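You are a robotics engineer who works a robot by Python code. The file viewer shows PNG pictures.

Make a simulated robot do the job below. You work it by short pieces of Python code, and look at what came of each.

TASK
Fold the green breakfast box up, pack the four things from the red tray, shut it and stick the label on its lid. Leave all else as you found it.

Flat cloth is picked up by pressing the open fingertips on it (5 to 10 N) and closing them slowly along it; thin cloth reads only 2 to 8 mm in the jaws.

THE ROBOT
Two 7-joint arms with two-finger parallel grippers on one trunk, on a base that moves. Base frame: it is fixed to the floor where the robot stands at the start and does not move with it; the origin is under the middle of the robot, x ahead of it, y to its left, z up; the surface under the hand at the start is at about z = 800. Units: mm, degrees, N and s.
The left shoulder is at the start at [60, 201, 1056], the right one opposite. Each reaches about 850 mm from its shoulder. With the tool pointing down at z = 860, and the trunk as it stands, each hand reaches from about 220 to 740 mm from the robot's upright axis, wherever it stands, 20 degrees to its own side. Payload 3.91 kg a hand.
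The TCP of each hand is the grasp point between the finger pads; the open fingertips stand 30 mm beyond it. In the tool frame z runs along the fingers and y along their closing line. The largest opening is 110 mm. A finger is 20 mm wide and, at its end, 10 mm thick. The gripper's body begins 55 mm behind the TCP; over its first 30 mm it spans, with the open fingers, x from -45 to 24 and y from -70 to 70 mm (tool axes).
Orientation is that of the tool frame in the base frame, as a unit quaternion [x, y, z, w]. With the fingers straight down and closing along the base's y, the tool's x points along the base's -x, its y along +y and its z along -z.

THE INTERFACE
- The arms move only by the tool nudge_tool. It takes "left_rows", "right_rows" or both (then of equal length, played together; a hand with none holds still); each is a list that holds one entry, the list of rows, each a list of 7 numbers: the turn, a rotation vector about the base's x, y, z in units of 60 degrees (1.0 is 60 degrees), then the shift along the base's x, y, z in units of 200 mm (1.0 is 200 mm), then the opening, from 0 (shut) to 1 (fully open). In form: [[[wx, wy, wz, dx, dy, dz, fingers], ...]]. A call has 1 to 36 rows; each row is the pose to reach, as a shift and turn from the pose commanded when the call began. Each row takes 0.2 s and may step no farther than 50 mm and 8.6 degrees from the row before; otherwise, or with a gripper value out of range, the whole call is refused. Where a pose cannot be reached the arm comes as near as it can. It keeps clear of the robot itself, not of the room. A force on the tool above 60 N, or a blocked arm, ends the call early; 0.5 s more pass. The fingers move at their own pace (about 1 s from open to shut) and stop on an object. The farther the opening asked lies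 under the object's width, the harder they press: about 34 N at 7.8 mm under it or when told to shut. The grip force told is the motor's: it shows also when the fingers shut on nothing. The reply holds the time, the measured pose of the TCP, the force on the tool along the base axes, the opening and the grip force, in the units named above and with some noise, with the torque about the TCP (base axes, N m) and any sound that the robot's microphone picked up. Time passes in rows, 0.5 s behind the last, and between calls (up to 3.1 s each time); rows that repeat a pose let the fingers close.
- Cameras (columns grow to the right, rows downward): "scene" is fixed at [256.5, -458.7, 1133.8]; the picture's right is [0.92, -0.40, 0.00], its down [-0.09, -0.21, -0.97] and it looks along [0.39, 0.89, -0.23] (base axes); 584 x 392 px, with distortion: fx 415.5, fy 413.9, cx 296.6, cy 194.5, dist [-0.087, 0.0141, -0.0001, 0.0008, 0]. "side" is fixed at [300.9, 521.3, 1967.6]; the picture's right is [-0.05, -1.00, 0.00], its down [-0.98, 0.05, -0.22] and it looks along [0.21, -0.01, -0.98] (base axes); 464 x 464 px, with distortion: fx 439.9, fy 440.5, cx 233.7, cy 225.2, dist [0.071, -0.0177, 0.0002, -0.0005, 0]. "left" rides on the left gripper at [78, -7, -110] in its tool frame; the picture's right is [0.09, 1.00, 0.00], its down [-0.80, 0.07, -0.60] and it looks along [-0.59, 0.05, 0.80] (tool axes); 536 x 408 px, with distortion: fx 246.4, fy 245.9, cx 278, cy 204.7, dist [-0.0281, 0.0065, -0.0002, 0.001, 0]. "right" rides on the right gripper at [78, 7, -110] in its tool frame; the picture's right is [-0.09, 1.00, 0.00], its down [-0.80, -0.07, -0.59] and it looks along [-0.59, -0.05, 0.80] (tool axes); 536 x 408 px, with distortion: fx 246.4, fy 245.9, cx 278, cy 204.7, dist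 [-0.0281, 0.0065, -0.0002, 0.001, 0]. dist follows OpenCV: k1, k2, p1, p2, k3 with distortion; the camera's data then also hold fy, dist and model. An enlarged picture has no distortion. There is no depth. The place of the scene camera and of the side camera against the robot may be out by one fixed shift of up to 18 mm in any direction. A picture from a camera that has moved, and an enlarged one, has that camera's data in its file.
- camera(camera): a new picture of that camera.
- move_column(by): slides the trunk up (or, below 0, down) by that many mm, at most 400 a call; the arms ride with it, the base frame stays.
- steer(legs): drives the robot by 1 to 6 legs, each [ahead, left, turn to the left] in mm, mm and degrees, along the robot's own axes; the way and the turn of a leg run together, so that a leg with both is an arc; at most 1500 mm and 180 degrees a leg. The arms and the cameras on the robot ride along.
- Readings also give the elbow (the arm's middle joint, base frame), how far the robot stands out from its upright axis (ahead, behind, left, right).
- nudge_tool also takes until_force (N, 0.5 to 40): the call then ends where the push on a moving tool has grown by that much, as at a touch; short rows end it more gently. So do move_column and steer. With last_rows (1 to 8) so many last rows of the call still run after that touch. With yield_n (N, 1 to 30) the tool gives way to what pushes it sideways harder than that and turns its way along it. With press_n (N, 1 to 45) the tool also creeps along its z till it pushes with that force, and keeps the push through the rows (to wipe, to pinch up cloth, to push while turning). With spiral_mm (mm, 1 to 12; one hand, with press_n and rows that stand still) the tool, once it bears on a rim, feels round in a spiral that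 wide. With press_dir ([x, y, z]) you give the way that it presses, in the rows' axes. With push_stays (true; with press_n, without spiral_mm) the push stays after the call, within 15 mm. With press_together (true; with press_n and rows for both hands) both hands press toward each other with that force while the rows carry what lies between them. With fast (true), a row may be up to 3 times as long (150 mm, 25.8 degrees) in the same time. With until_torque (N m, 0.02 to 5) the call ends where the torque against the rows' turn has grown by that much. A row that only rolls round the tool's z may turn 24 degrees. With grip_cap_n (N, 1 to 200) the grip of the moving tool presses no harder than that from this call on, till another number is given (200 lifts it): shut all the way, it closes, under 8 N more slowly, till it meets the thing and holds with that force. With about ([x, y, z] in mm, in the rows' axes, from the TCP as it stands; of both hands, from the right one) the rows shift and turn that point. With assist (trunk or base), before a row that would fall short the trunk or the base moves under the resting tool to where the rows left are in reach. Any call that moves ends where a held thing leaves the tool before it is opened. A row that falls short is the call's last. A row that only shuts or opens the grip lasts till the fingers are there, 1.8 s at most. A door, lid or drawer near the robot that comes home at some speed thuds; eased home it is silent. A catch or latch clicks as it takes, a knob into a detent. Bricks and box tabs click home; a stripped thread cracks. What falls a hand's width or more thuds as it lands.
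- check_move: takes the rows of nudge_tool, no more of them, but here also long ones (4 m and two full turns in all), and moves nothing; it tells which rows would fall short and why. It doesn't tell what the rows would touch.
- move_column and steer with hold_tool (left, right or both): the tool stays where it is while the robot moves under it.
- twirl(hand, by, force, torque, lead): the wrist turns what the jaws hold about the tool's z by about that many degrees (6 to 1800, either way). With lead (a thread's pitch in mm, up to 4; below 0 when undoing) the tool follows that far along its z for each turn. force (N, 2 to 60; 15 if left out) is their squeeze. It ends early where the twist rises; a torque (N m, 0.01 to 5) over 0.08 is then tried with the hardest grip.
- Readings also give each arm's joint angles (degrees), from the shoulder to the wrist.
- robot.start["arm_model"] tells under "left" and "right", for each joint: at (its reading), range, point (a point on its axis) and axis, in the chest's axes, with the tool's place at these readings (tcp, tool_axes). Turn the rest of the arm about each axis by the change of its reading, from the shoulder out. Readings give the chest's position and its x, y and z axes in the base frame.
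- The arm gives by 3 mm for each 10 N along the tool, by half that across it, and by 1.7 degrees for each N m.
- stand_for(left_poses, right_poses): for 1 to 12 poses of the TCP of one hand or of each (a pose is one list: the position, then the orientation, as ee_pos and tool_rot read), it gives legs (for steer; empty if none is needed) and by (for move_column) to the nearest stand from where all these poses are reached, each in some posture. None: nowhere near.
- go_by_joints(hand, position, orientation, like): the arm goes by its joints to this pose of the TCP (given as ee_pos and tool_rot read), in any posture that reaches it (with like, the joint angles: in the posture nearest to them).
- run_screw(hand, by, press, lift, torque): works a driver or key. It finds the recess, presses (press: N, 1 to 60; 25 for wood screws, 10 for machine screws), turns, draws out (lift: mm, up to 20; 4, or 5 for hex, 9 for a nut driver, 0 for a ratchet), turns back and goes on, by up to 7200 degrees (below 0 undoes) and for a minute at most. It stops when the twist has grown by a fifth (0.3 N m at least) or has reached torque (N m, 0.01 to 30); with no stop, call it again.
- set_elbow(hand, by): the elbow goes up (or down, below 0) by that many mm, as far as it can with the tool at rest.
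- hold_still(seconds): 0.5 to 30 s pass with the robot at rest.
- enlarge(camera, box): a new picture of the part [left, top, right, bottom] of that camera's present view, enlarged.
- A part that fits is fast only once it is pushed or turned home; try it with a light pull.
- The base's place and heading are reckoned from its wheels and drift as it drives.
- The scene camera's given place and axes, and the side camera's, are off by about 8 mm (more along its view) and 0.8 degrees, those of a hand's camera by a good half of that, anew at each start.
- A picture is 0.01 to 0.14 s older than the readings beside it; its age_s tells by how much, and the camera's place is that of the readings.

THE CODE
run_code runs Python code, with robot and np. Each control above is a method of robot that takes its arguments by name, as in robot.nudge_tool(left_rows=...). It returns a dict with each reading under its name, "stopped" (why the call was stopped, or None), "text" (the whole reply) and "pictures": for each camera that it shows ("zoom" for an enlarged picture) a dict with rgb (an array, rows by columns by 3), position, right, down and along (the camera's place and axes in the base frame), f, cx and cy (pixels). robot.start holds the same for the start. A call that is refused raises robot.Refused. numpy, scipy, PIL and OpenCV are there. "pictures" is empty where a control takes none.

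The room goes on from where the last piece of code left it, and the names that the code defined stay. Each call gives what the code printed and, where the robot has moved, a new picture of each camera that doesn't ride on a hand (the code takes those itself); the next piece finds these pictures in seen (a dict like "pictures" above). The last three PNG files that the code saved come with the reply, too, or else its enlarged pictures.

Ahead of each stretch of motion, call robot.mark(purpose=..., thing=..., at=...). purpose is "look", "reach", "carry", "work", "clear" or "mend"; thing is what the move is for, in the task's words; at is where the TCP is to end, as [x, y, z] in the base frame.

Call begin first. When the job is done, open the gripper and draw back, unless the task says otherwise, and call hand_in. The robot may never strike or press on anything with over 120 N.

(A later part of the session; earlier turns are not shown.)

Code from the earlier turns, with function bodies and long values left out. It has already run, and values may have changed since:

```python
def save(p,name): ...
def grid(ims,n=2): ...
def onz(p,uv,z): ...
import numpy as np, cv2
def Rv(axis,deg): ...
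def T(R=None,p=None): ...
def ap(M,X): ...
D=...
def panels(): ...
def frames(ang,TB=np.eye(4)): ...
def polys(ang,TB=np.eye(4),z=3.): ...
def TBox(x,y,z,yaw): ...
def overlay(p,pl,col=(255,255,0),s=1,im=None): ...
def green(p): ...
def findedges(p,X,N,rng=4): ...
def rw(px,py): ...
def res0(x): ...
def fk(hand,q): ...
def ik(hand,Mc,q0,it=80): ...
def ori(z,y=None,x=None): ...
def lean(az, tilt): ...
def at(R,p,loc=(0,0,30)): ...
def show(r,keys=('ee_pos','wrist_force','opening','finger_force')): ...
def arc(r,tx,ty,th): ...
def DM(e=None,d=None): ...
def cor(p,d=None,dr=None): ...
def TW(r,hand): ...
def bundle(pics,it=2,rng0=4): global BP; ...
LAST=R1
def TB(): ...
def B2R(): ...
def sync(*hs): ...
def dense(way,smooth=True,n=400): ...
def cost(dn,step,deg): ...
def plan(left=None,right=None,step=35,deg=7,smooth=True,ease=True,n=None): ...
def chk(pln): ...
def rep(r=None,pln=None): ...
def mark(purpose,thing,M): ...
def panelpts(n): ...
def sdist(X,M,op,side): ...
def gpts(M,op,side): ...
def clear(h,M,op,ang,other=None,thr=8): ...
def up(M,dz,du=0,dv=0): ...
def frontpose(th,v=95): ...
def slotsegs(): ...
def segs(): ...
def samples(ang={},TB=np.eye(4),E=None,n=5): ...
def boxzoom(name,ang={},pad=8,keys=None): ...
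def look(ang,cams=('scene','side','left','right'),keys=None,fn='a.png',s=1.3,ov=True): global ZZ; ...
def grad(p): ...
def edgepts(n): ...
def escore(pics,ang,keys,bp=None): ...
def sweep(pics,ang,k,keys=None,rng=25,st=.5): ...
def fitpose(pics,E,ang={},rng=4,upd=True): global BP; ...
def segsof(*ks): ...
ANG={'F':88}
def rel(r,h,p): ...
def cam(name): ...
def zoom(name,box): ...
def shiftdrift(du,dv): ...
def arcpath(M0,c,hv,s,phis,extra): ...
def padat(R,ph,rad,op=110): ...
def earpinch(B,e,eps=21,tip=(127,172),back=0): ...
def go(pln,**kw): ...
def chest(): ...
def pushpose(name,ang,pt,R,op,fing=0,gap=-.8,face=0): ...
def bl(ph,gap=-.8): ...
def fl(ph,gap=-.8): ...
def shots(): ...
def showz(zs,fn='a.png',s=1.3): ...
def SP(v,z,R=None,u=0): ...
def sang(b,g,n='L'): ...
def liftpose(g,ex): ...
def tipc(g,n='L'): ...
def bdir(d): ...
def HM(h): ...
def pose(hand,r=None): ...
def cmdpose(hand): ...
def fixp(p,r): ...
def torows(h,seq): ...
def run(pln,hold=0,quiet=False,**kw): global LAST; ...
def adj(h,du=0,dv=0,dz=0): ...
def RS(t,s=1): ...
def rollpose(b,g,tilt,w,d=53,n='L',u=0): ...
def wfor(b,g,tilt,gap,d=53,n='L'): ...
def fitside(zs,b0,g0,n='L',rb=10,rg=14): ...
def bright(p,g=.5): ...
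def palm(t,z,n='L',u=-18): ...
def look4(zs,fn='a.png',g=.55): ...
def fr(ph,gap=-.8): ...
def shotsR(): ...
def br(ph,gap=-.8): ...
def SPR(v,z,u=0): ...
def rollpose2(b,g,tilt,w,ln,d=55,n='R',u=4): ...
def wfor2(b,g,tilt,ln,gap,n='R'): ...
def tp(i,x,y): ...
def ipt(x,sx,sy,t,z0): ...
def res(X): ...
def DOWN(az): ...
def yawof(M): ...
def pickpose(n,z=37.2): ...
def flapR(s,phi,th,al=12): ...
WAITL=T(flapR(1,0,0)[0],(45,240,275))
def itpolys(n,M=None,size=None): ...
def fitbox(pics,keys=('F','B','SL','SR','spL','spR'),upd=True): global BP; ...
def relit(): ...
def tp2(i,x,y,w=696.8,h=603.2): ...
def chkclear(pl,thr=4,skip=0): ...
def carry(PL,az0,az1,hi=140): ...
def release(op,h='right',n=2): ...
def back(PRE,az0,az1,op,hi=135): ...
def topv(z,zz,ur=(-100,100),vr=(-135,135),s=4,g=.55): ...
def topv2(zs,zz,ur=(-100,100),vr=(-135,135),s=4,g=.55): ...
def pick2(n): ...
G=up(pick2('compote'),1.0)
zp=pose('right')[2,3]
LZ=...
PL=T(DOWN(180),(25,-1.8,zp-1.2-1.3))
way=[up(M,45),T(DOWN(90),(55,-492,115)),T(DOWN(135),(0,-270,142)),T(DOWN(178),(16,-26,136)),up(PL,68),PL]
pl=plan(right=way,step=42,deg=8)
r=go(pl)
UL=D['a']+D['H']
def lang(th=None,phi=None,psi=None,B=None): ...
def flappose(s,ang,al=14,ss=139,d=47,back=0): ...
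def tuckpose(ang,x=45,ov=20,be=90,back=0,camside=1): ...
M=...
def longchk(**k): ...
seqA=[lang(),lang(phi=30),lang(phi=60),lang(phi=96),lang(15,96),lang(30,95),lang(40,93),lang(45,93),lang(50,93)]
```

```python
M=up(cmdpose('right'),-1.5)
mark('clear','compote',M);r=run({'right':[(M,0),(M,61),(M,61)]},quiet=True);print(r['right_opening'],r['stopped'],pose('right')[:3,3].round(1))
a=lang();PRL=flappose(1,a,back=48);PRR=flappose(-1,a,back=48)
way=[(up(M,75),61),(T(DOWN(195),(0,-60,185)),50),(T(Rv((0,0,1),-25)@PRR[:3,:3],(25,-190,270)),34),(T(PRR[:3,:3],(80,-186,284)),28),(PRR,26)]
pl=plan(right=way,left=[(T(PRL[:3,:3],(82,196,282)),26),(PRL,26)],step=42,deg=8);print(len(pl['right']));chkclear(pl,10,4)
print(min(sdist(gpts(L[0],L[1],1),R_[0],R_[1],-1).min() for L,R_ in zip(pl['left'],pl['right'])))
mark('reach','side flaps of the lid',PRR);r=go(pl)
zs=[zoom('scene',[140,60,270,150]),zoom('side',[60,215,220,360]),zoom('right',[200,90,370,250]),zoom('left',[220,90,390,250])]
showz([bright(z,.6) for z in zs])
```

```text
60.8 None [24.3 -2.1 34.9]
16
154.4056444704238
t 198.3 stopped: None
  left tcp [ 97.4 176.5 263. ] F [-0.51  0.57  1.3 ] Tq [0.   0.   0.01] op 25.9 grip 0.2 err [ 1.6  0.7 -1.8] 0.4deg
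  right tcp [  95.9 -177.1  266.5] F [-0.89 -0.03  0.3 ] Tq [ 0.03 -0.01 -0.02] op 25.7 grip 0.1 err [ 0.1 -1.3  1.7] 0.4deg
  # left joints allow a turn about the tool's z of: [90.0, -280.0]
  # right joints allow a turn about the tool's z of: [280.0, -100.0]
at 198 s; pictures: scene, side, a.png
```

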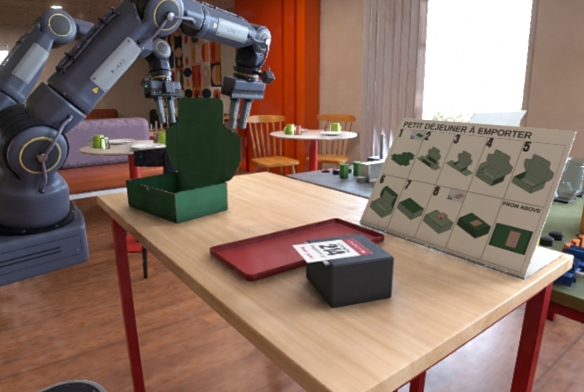

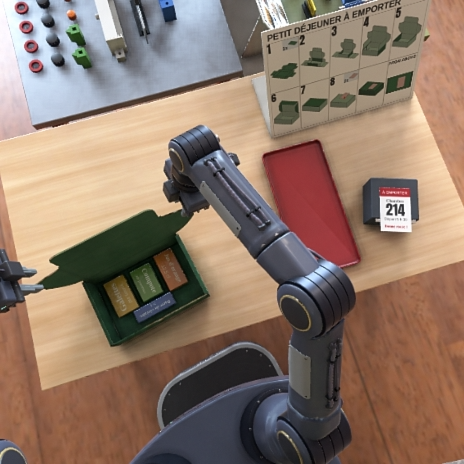

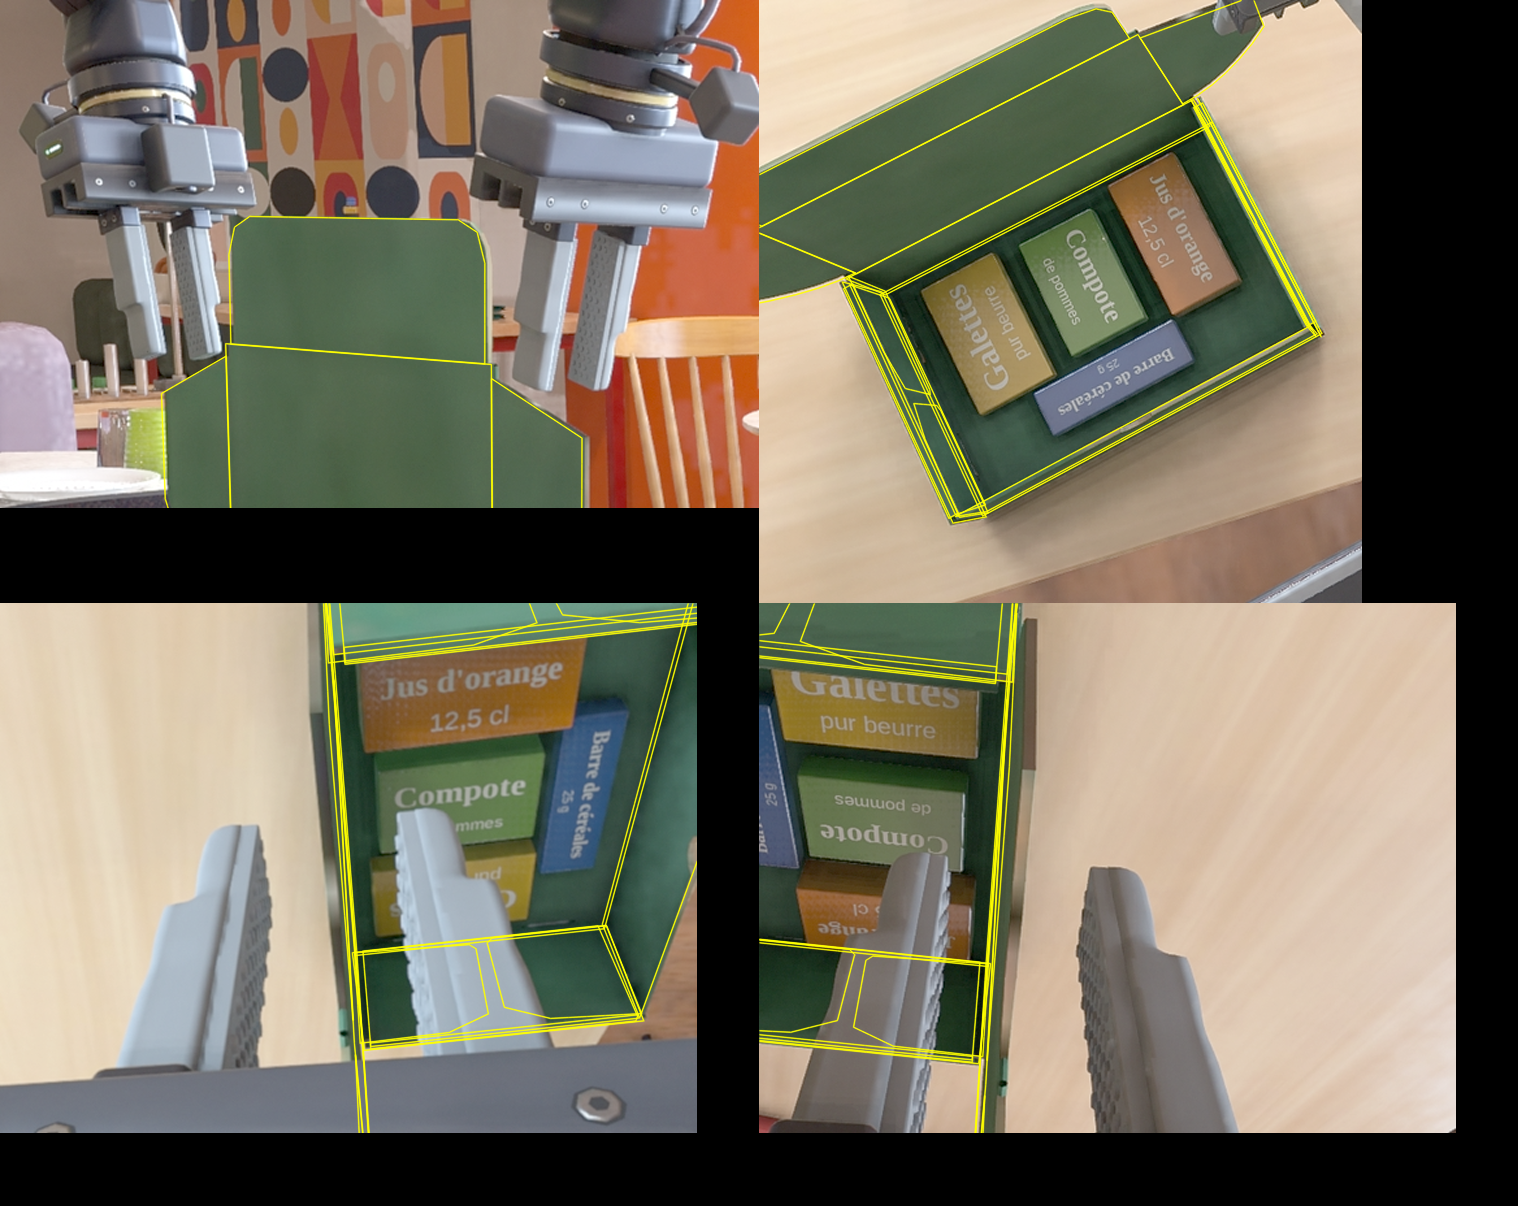

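```python
a=lang();GL=flappose(1,a);GR=flappose(-1,a)
mark('reach','side flaps of the lid',GR)
pl=plan(left=[(GL,18)],right=[(GR,18)],step=22)
for h,G in(('left',GL),('right',GR)): pl[h]+=[(G,18),(G,0)]
r=go(pl,grip_cap_n=20)
zs=[zoom('scene',[140,80,270,190]),zoom('scene',[200,160,245,190]),zoom('right',[200,60,370,220]),zoom('left',[220,60,390,220])]
showz([bright(z,.6) for z in zs])
```

```text
t 201.1 stopped: None
  left tcp [ 94.4 164.6 217.9] F [-0.01  0.45  0.2 ] Tq [ 0.   -0.04  0.04] op 2.6 grip 21.6 err [ 0.8  0.4 -0.3] 0.5deg
  right tcp [  93.7 -162.8  220.9] F [ 0.61 -1.05  0.3 ] Tq [ 0.04 -0.04 -0.07] op 2.3 grip 21.1 err [0.1 1.4 2.7] 0.1deg
  # left joints allow a turn about the tool's z of: [90.0, -290.0]
  # right joints allow a turn about the tool's z of: [280.0, -100.0]
at 201 s; pictures: scene, side, a.png
```

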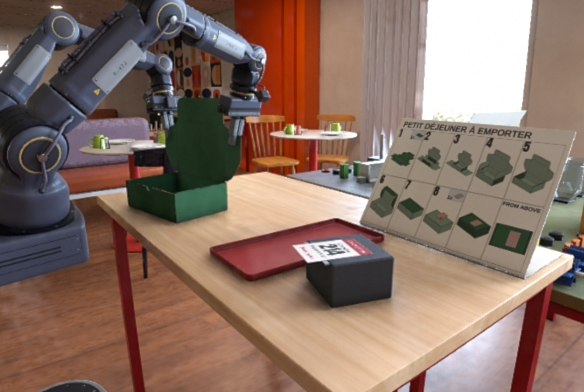

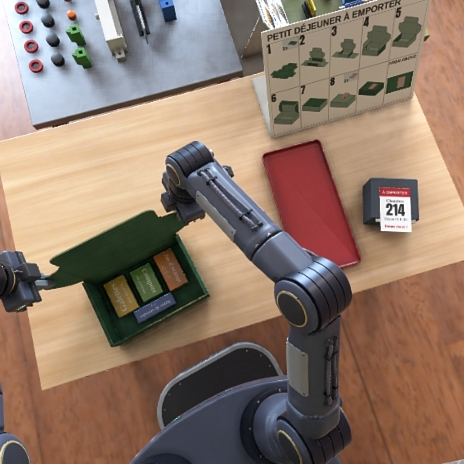

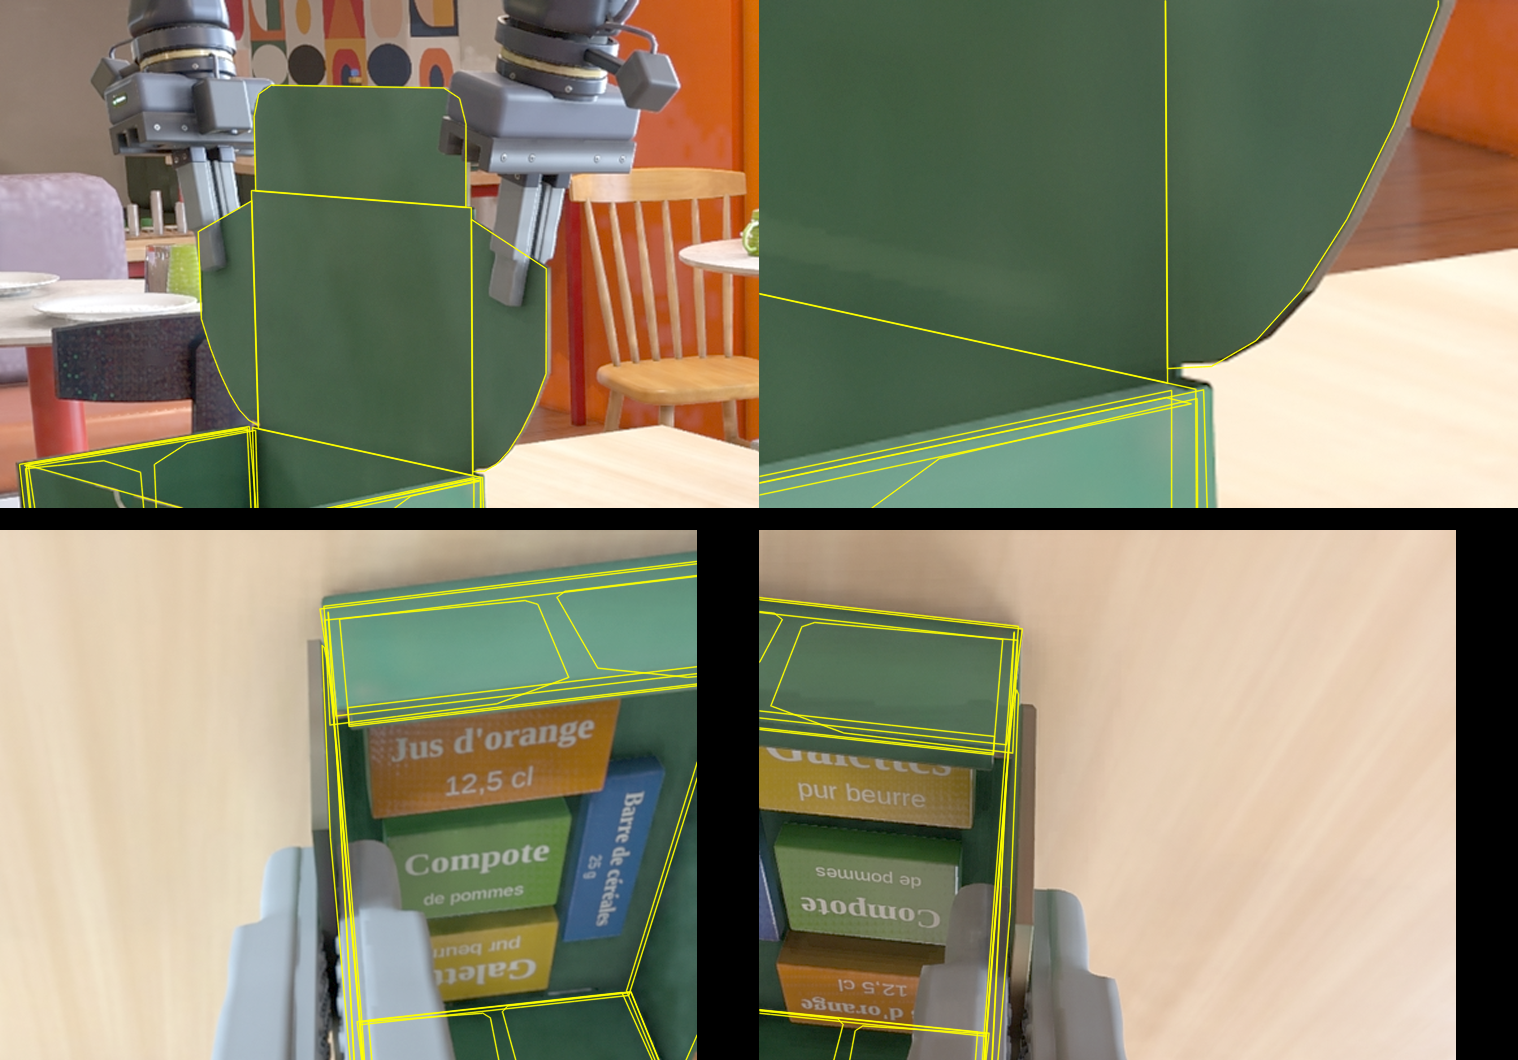

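```python
a0=lang();F0=frames(a0)
REL={'left':np.linalg.inv(F0['fL'])@up(GL,-.1,.3,.2),'right':np.linalg.inv(F0['fR'])@up(GR,1.2,0,.6)}
def fpl(angs,op=0): return {h:[(frames(a)[k]@REL[h],op) for a in angs] for h,k in(('left','fL'),('right','fR'))}
ph=np.r_[4,np.linspace(10,92,13),96]
pl=fpl([lang(-3.2,p) for p in ph])
mark('work','side flaps of the lid',pl['right'][-1][0]);r=go(pl,until_force=14)
ANG.update(lang(-3.2,96))
zs=[zoom('scene',[120,80,270,225]),zoom('side',[50,195,220,360]),cam('right'),cam('left')]
showz([bright(z,.6) for z in zs])
```

```text
t 205.0 stopped: None
  left tcp [ 47.7 113.5 220.8] F [ 0.    1.43 -2.  ] Tq [ 0.04  0.05 -0.03] op 2.6 grip 21.9 err [-0.2  1.   0.1] 0.7deg
  right tcp [  48.5 -111.4  223.1] F [-0.89 -1.46 -0.6 ] Tq [0.09 0.05 0.02] op 2.3 grip 21.0 err [-0.3  0.9  1.1] 0.4deg
  # left joints allow a turn about the tool's z of: [210.0, -190.0]
  # right joints allow a turn about the tool's z of: [200.0, -220.0]
at 205 s; pictures: scene, side, a.png
```

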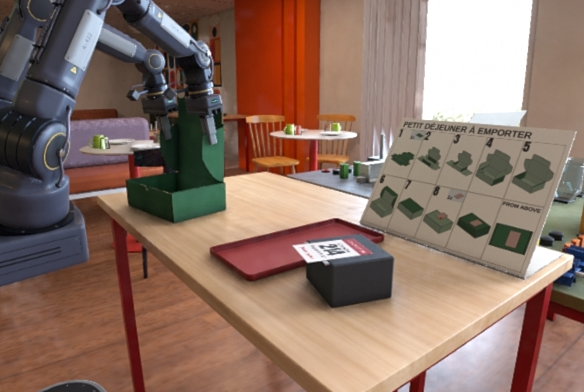

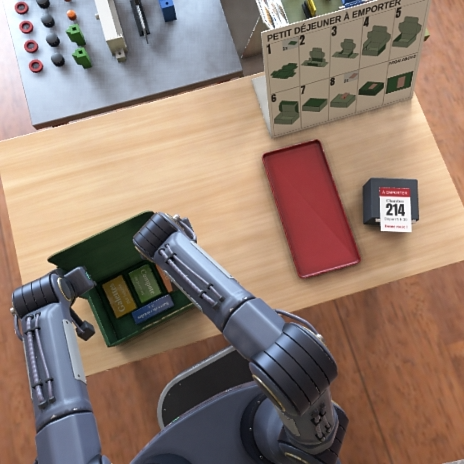

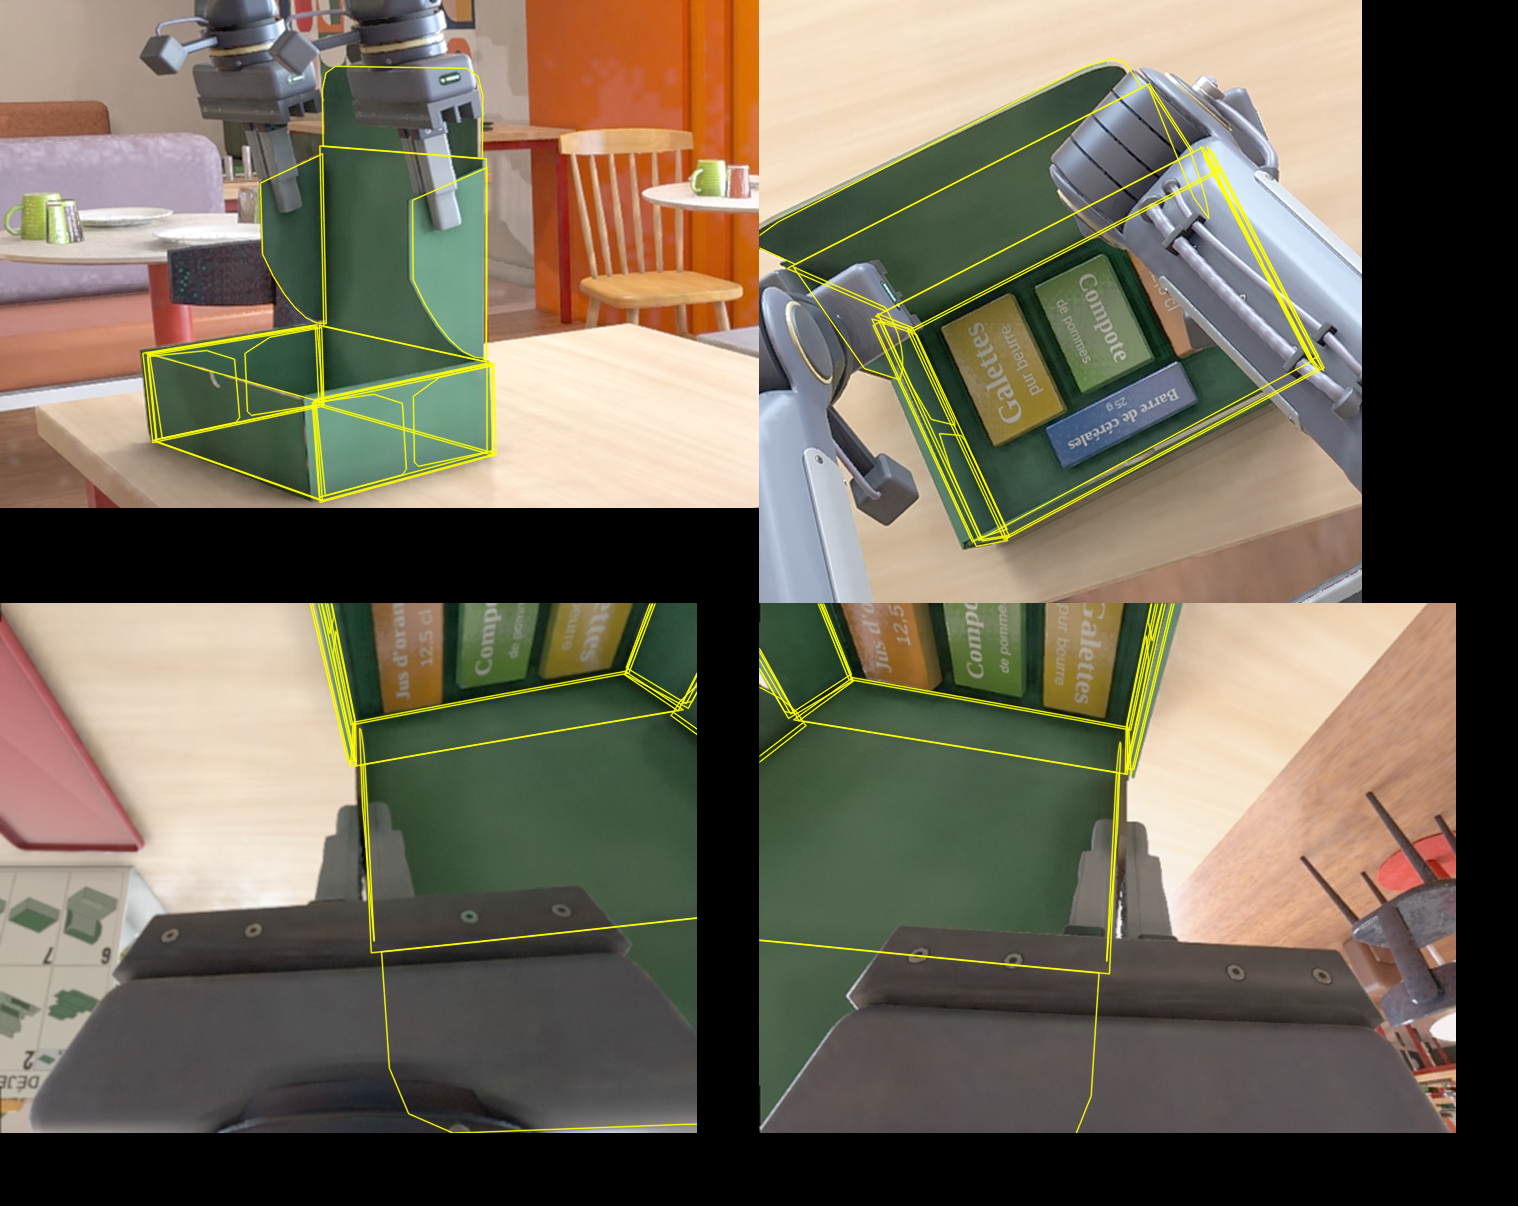

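```python
BZ=[zoom('scene',[120,160,240,230]),zoom('side',[75,225,215,355]),zoom('right',[220,0,536,150]),zoom('left',[0,0,330,150])]
bp=fitbox(BZ,upd=False)
zs=[BZ[0],BZ[1],zoom('right',[240,20,320,140]),zoom('left',[250,20,330,140])]
save(grid([overlay(cor(bright(z,.6)),polys(ANG,TBox(*bp)),s=1.3) for z in zs]),'a.png');look4(zs,'b.png')
```

```text
box moved [-0.5  5.   0. ] -1.36 score 318 211
at 205 s; pictures: a.png, b.png
```

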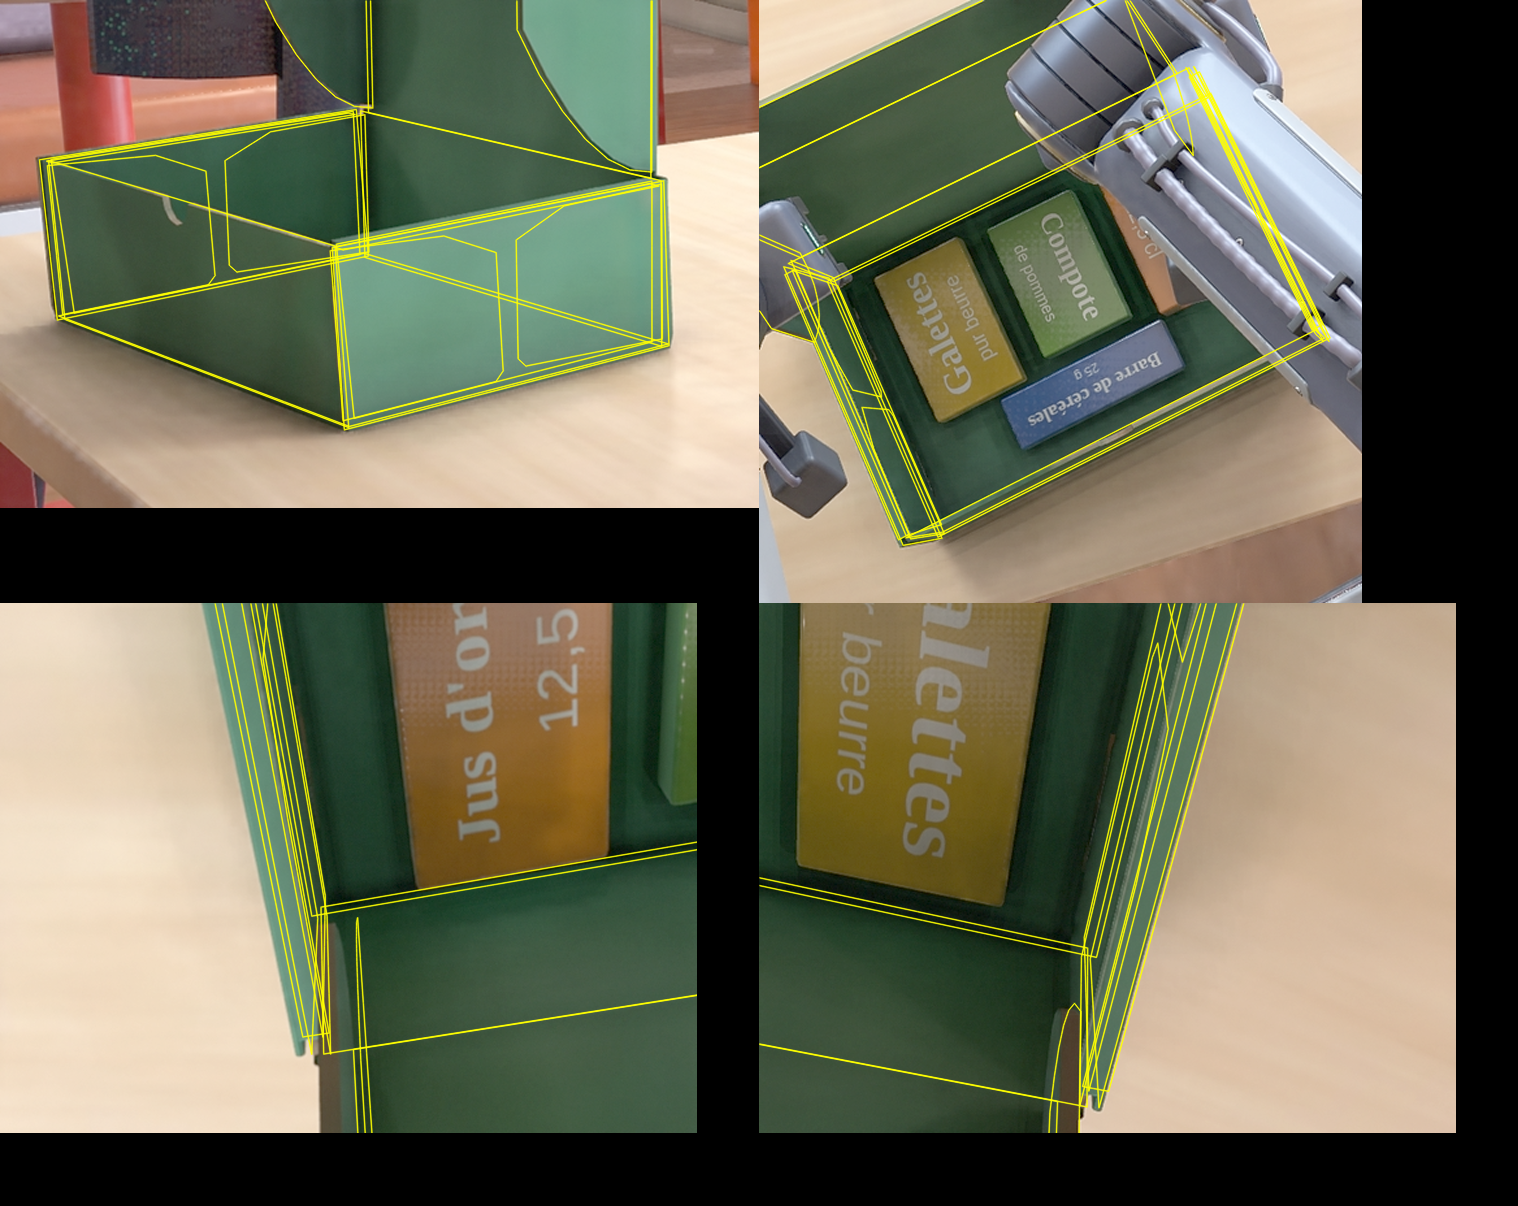

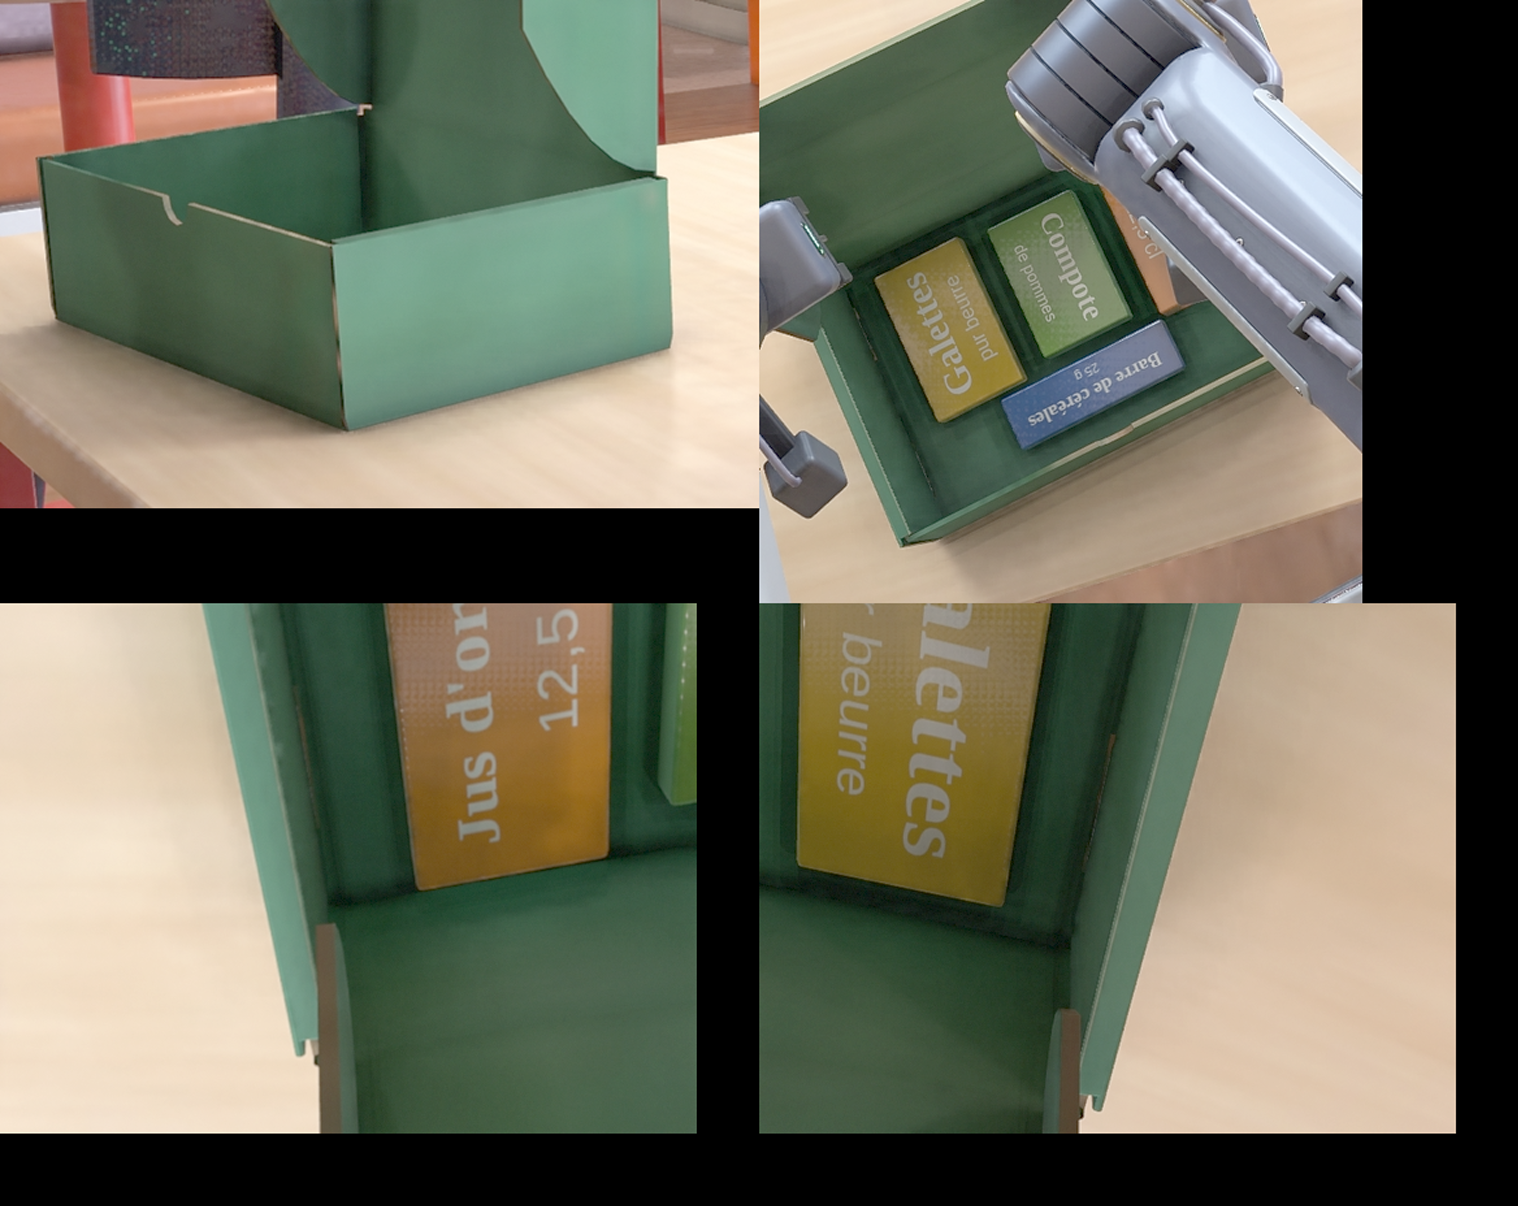

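```python
BP=bp.copy();relit()
def hingeO(a): return ap(frames(a)['lid'],[UL,0,1.5])
O=hingeO(ANG);print(O)
def rotO(M,d,O_=None):
    O_=O if O_ is None else O_;R=Rv((0,-1,0),d);return T(R,O_-R@O_)@M
ML,MR=cmdpose('left'),cmdpose('right');print(ML[:3,3].round(1),MR[:3,3].round(1))
ds=[3,8,14,20,26,32,38,44,48.2]
pl={h:[(up(rotO(M,d),-min(1.2,d*.3),0,dv*min(1,d/14)),0) for d in ds] for h,M,dv in(('left',ML,1.5),('right',MR,1.2))}
print(pl['left'][-1][0][:3,3].round(1))
mark('work','lid of the breakfast box',pl['right'][-1][0]);r=go(pl,until_force=14)
ANG.update(lang(45,93))
zs=[zoom('scene',[110,100,260,225]),zoom('side',[50,195,220,360]),cam('right'),cam('left')]
showz([bright(z,.6) for z in zs])
```

```text
[87.02105394  0.         79.40669242]
[ 45.8 108.7 220.7] [  52.  -116.1  222. ]
[-45.8 110.2 141.7]
t 212.7 stopped: None
  left tcp [-45.5 113.2 141.8] F [ 0.69 -1.17  7.4 ] Tq [ 0.11 -0.09  0.  ] op 2.6 grip 21.5 err [0.3 3.  0.1] 0.9deg
  right tcp [ -42.7 -113.8  149.1] F [ 1.24  2.62 -2.4 ] Tq [-0.05 -0.25  0.14] op 2.6 grip 21.2 err [-0.1  1.   2. ] 0.6deg
  # left joints allow a turn about the tool's z of: [210.0, -90.0]
  # right joints allow a turn about the tool's z of: [280.0, -40.0]
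at 213 s; pictures: scene, side, a.png
```

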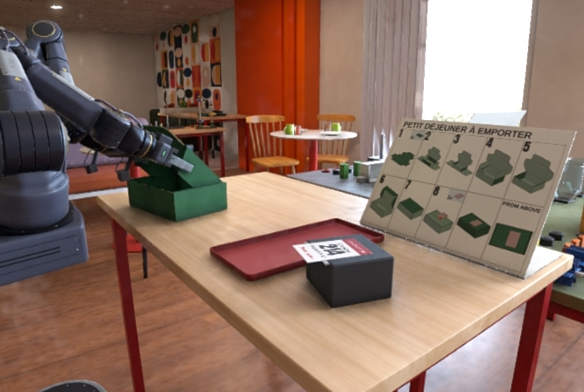

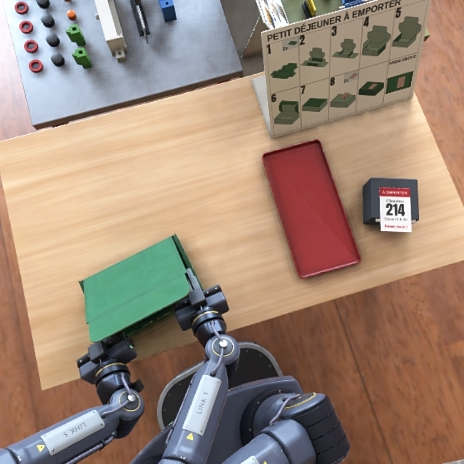

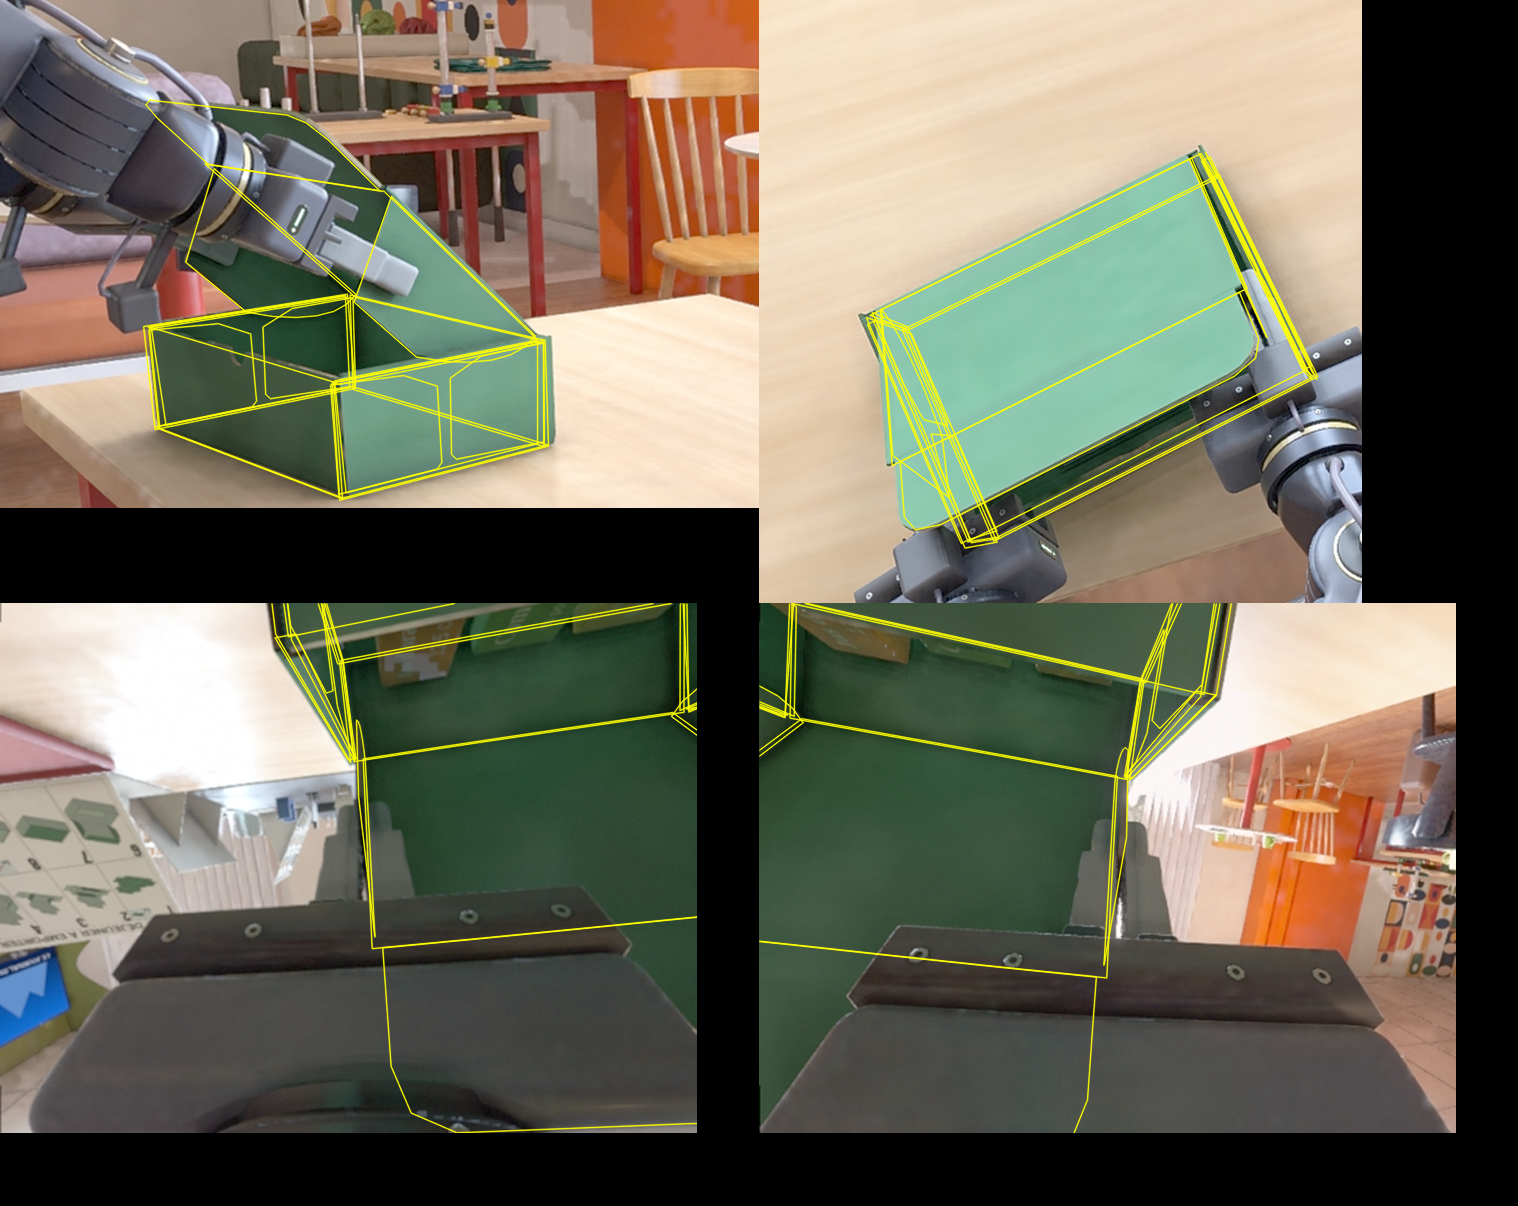

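```python
print('\n'.join(l for l in LAST['text'].split('\n') if 'joint' in l or 'elbow' in l or 'trunk' in l or 'chest p' in l))
for h in('left','right'): print(h,ap(np.linalg.inv(B2R()),LAST[h+'_elbow']).round(0))
ANG.update(B=90,lid=45)
BZ=[zoom('scene',[120,160,240,230]),zoom('side',[75,225,215,355]),zoom('right',[200,0,536,150]),zoom('left',[0,0,380,150])]
bp=fitbox(BZ,upd=False)
zs=[BZ[0],BZ[1],zoom('right',[225,40,315,160]),zoom('left',[245,50,335,170])]
save(grid([overlay(cor(bright(z,.6)),polys(ANG,TBox(*bp)),s=1.3) for z in zs]),'a.png');look4(zs,'b.png',g=.45)
```

```text
left_joint angles: [4.6, 40.6, 31.5, 140.4, -140.2, 71.0, 143.2]
left_elbow: [99.6, 925.6, 1287.7]
right_joint angles: [-84.8, 77.2, -75.1, 140.8, -17.3, -38.6, 74.2]
right_elbow: [18.1, 642.0, 1234.8]
left joints allow a turn about the tool's z of: [210.0, -90.0]
right joints allow a turn about the tool's z of: [280.0, -40.0]
trunk travel left (down, up): [-495.0, 95.0]
chest position: [-29.8, 532.4, 1051.7]
left [-205.  307.  488.]
right [-392.   80.  435.]
box moved [6.1 4.1 0. ] 0.79 score 243 77
at 213 s; pictures: a.png, b.png
```

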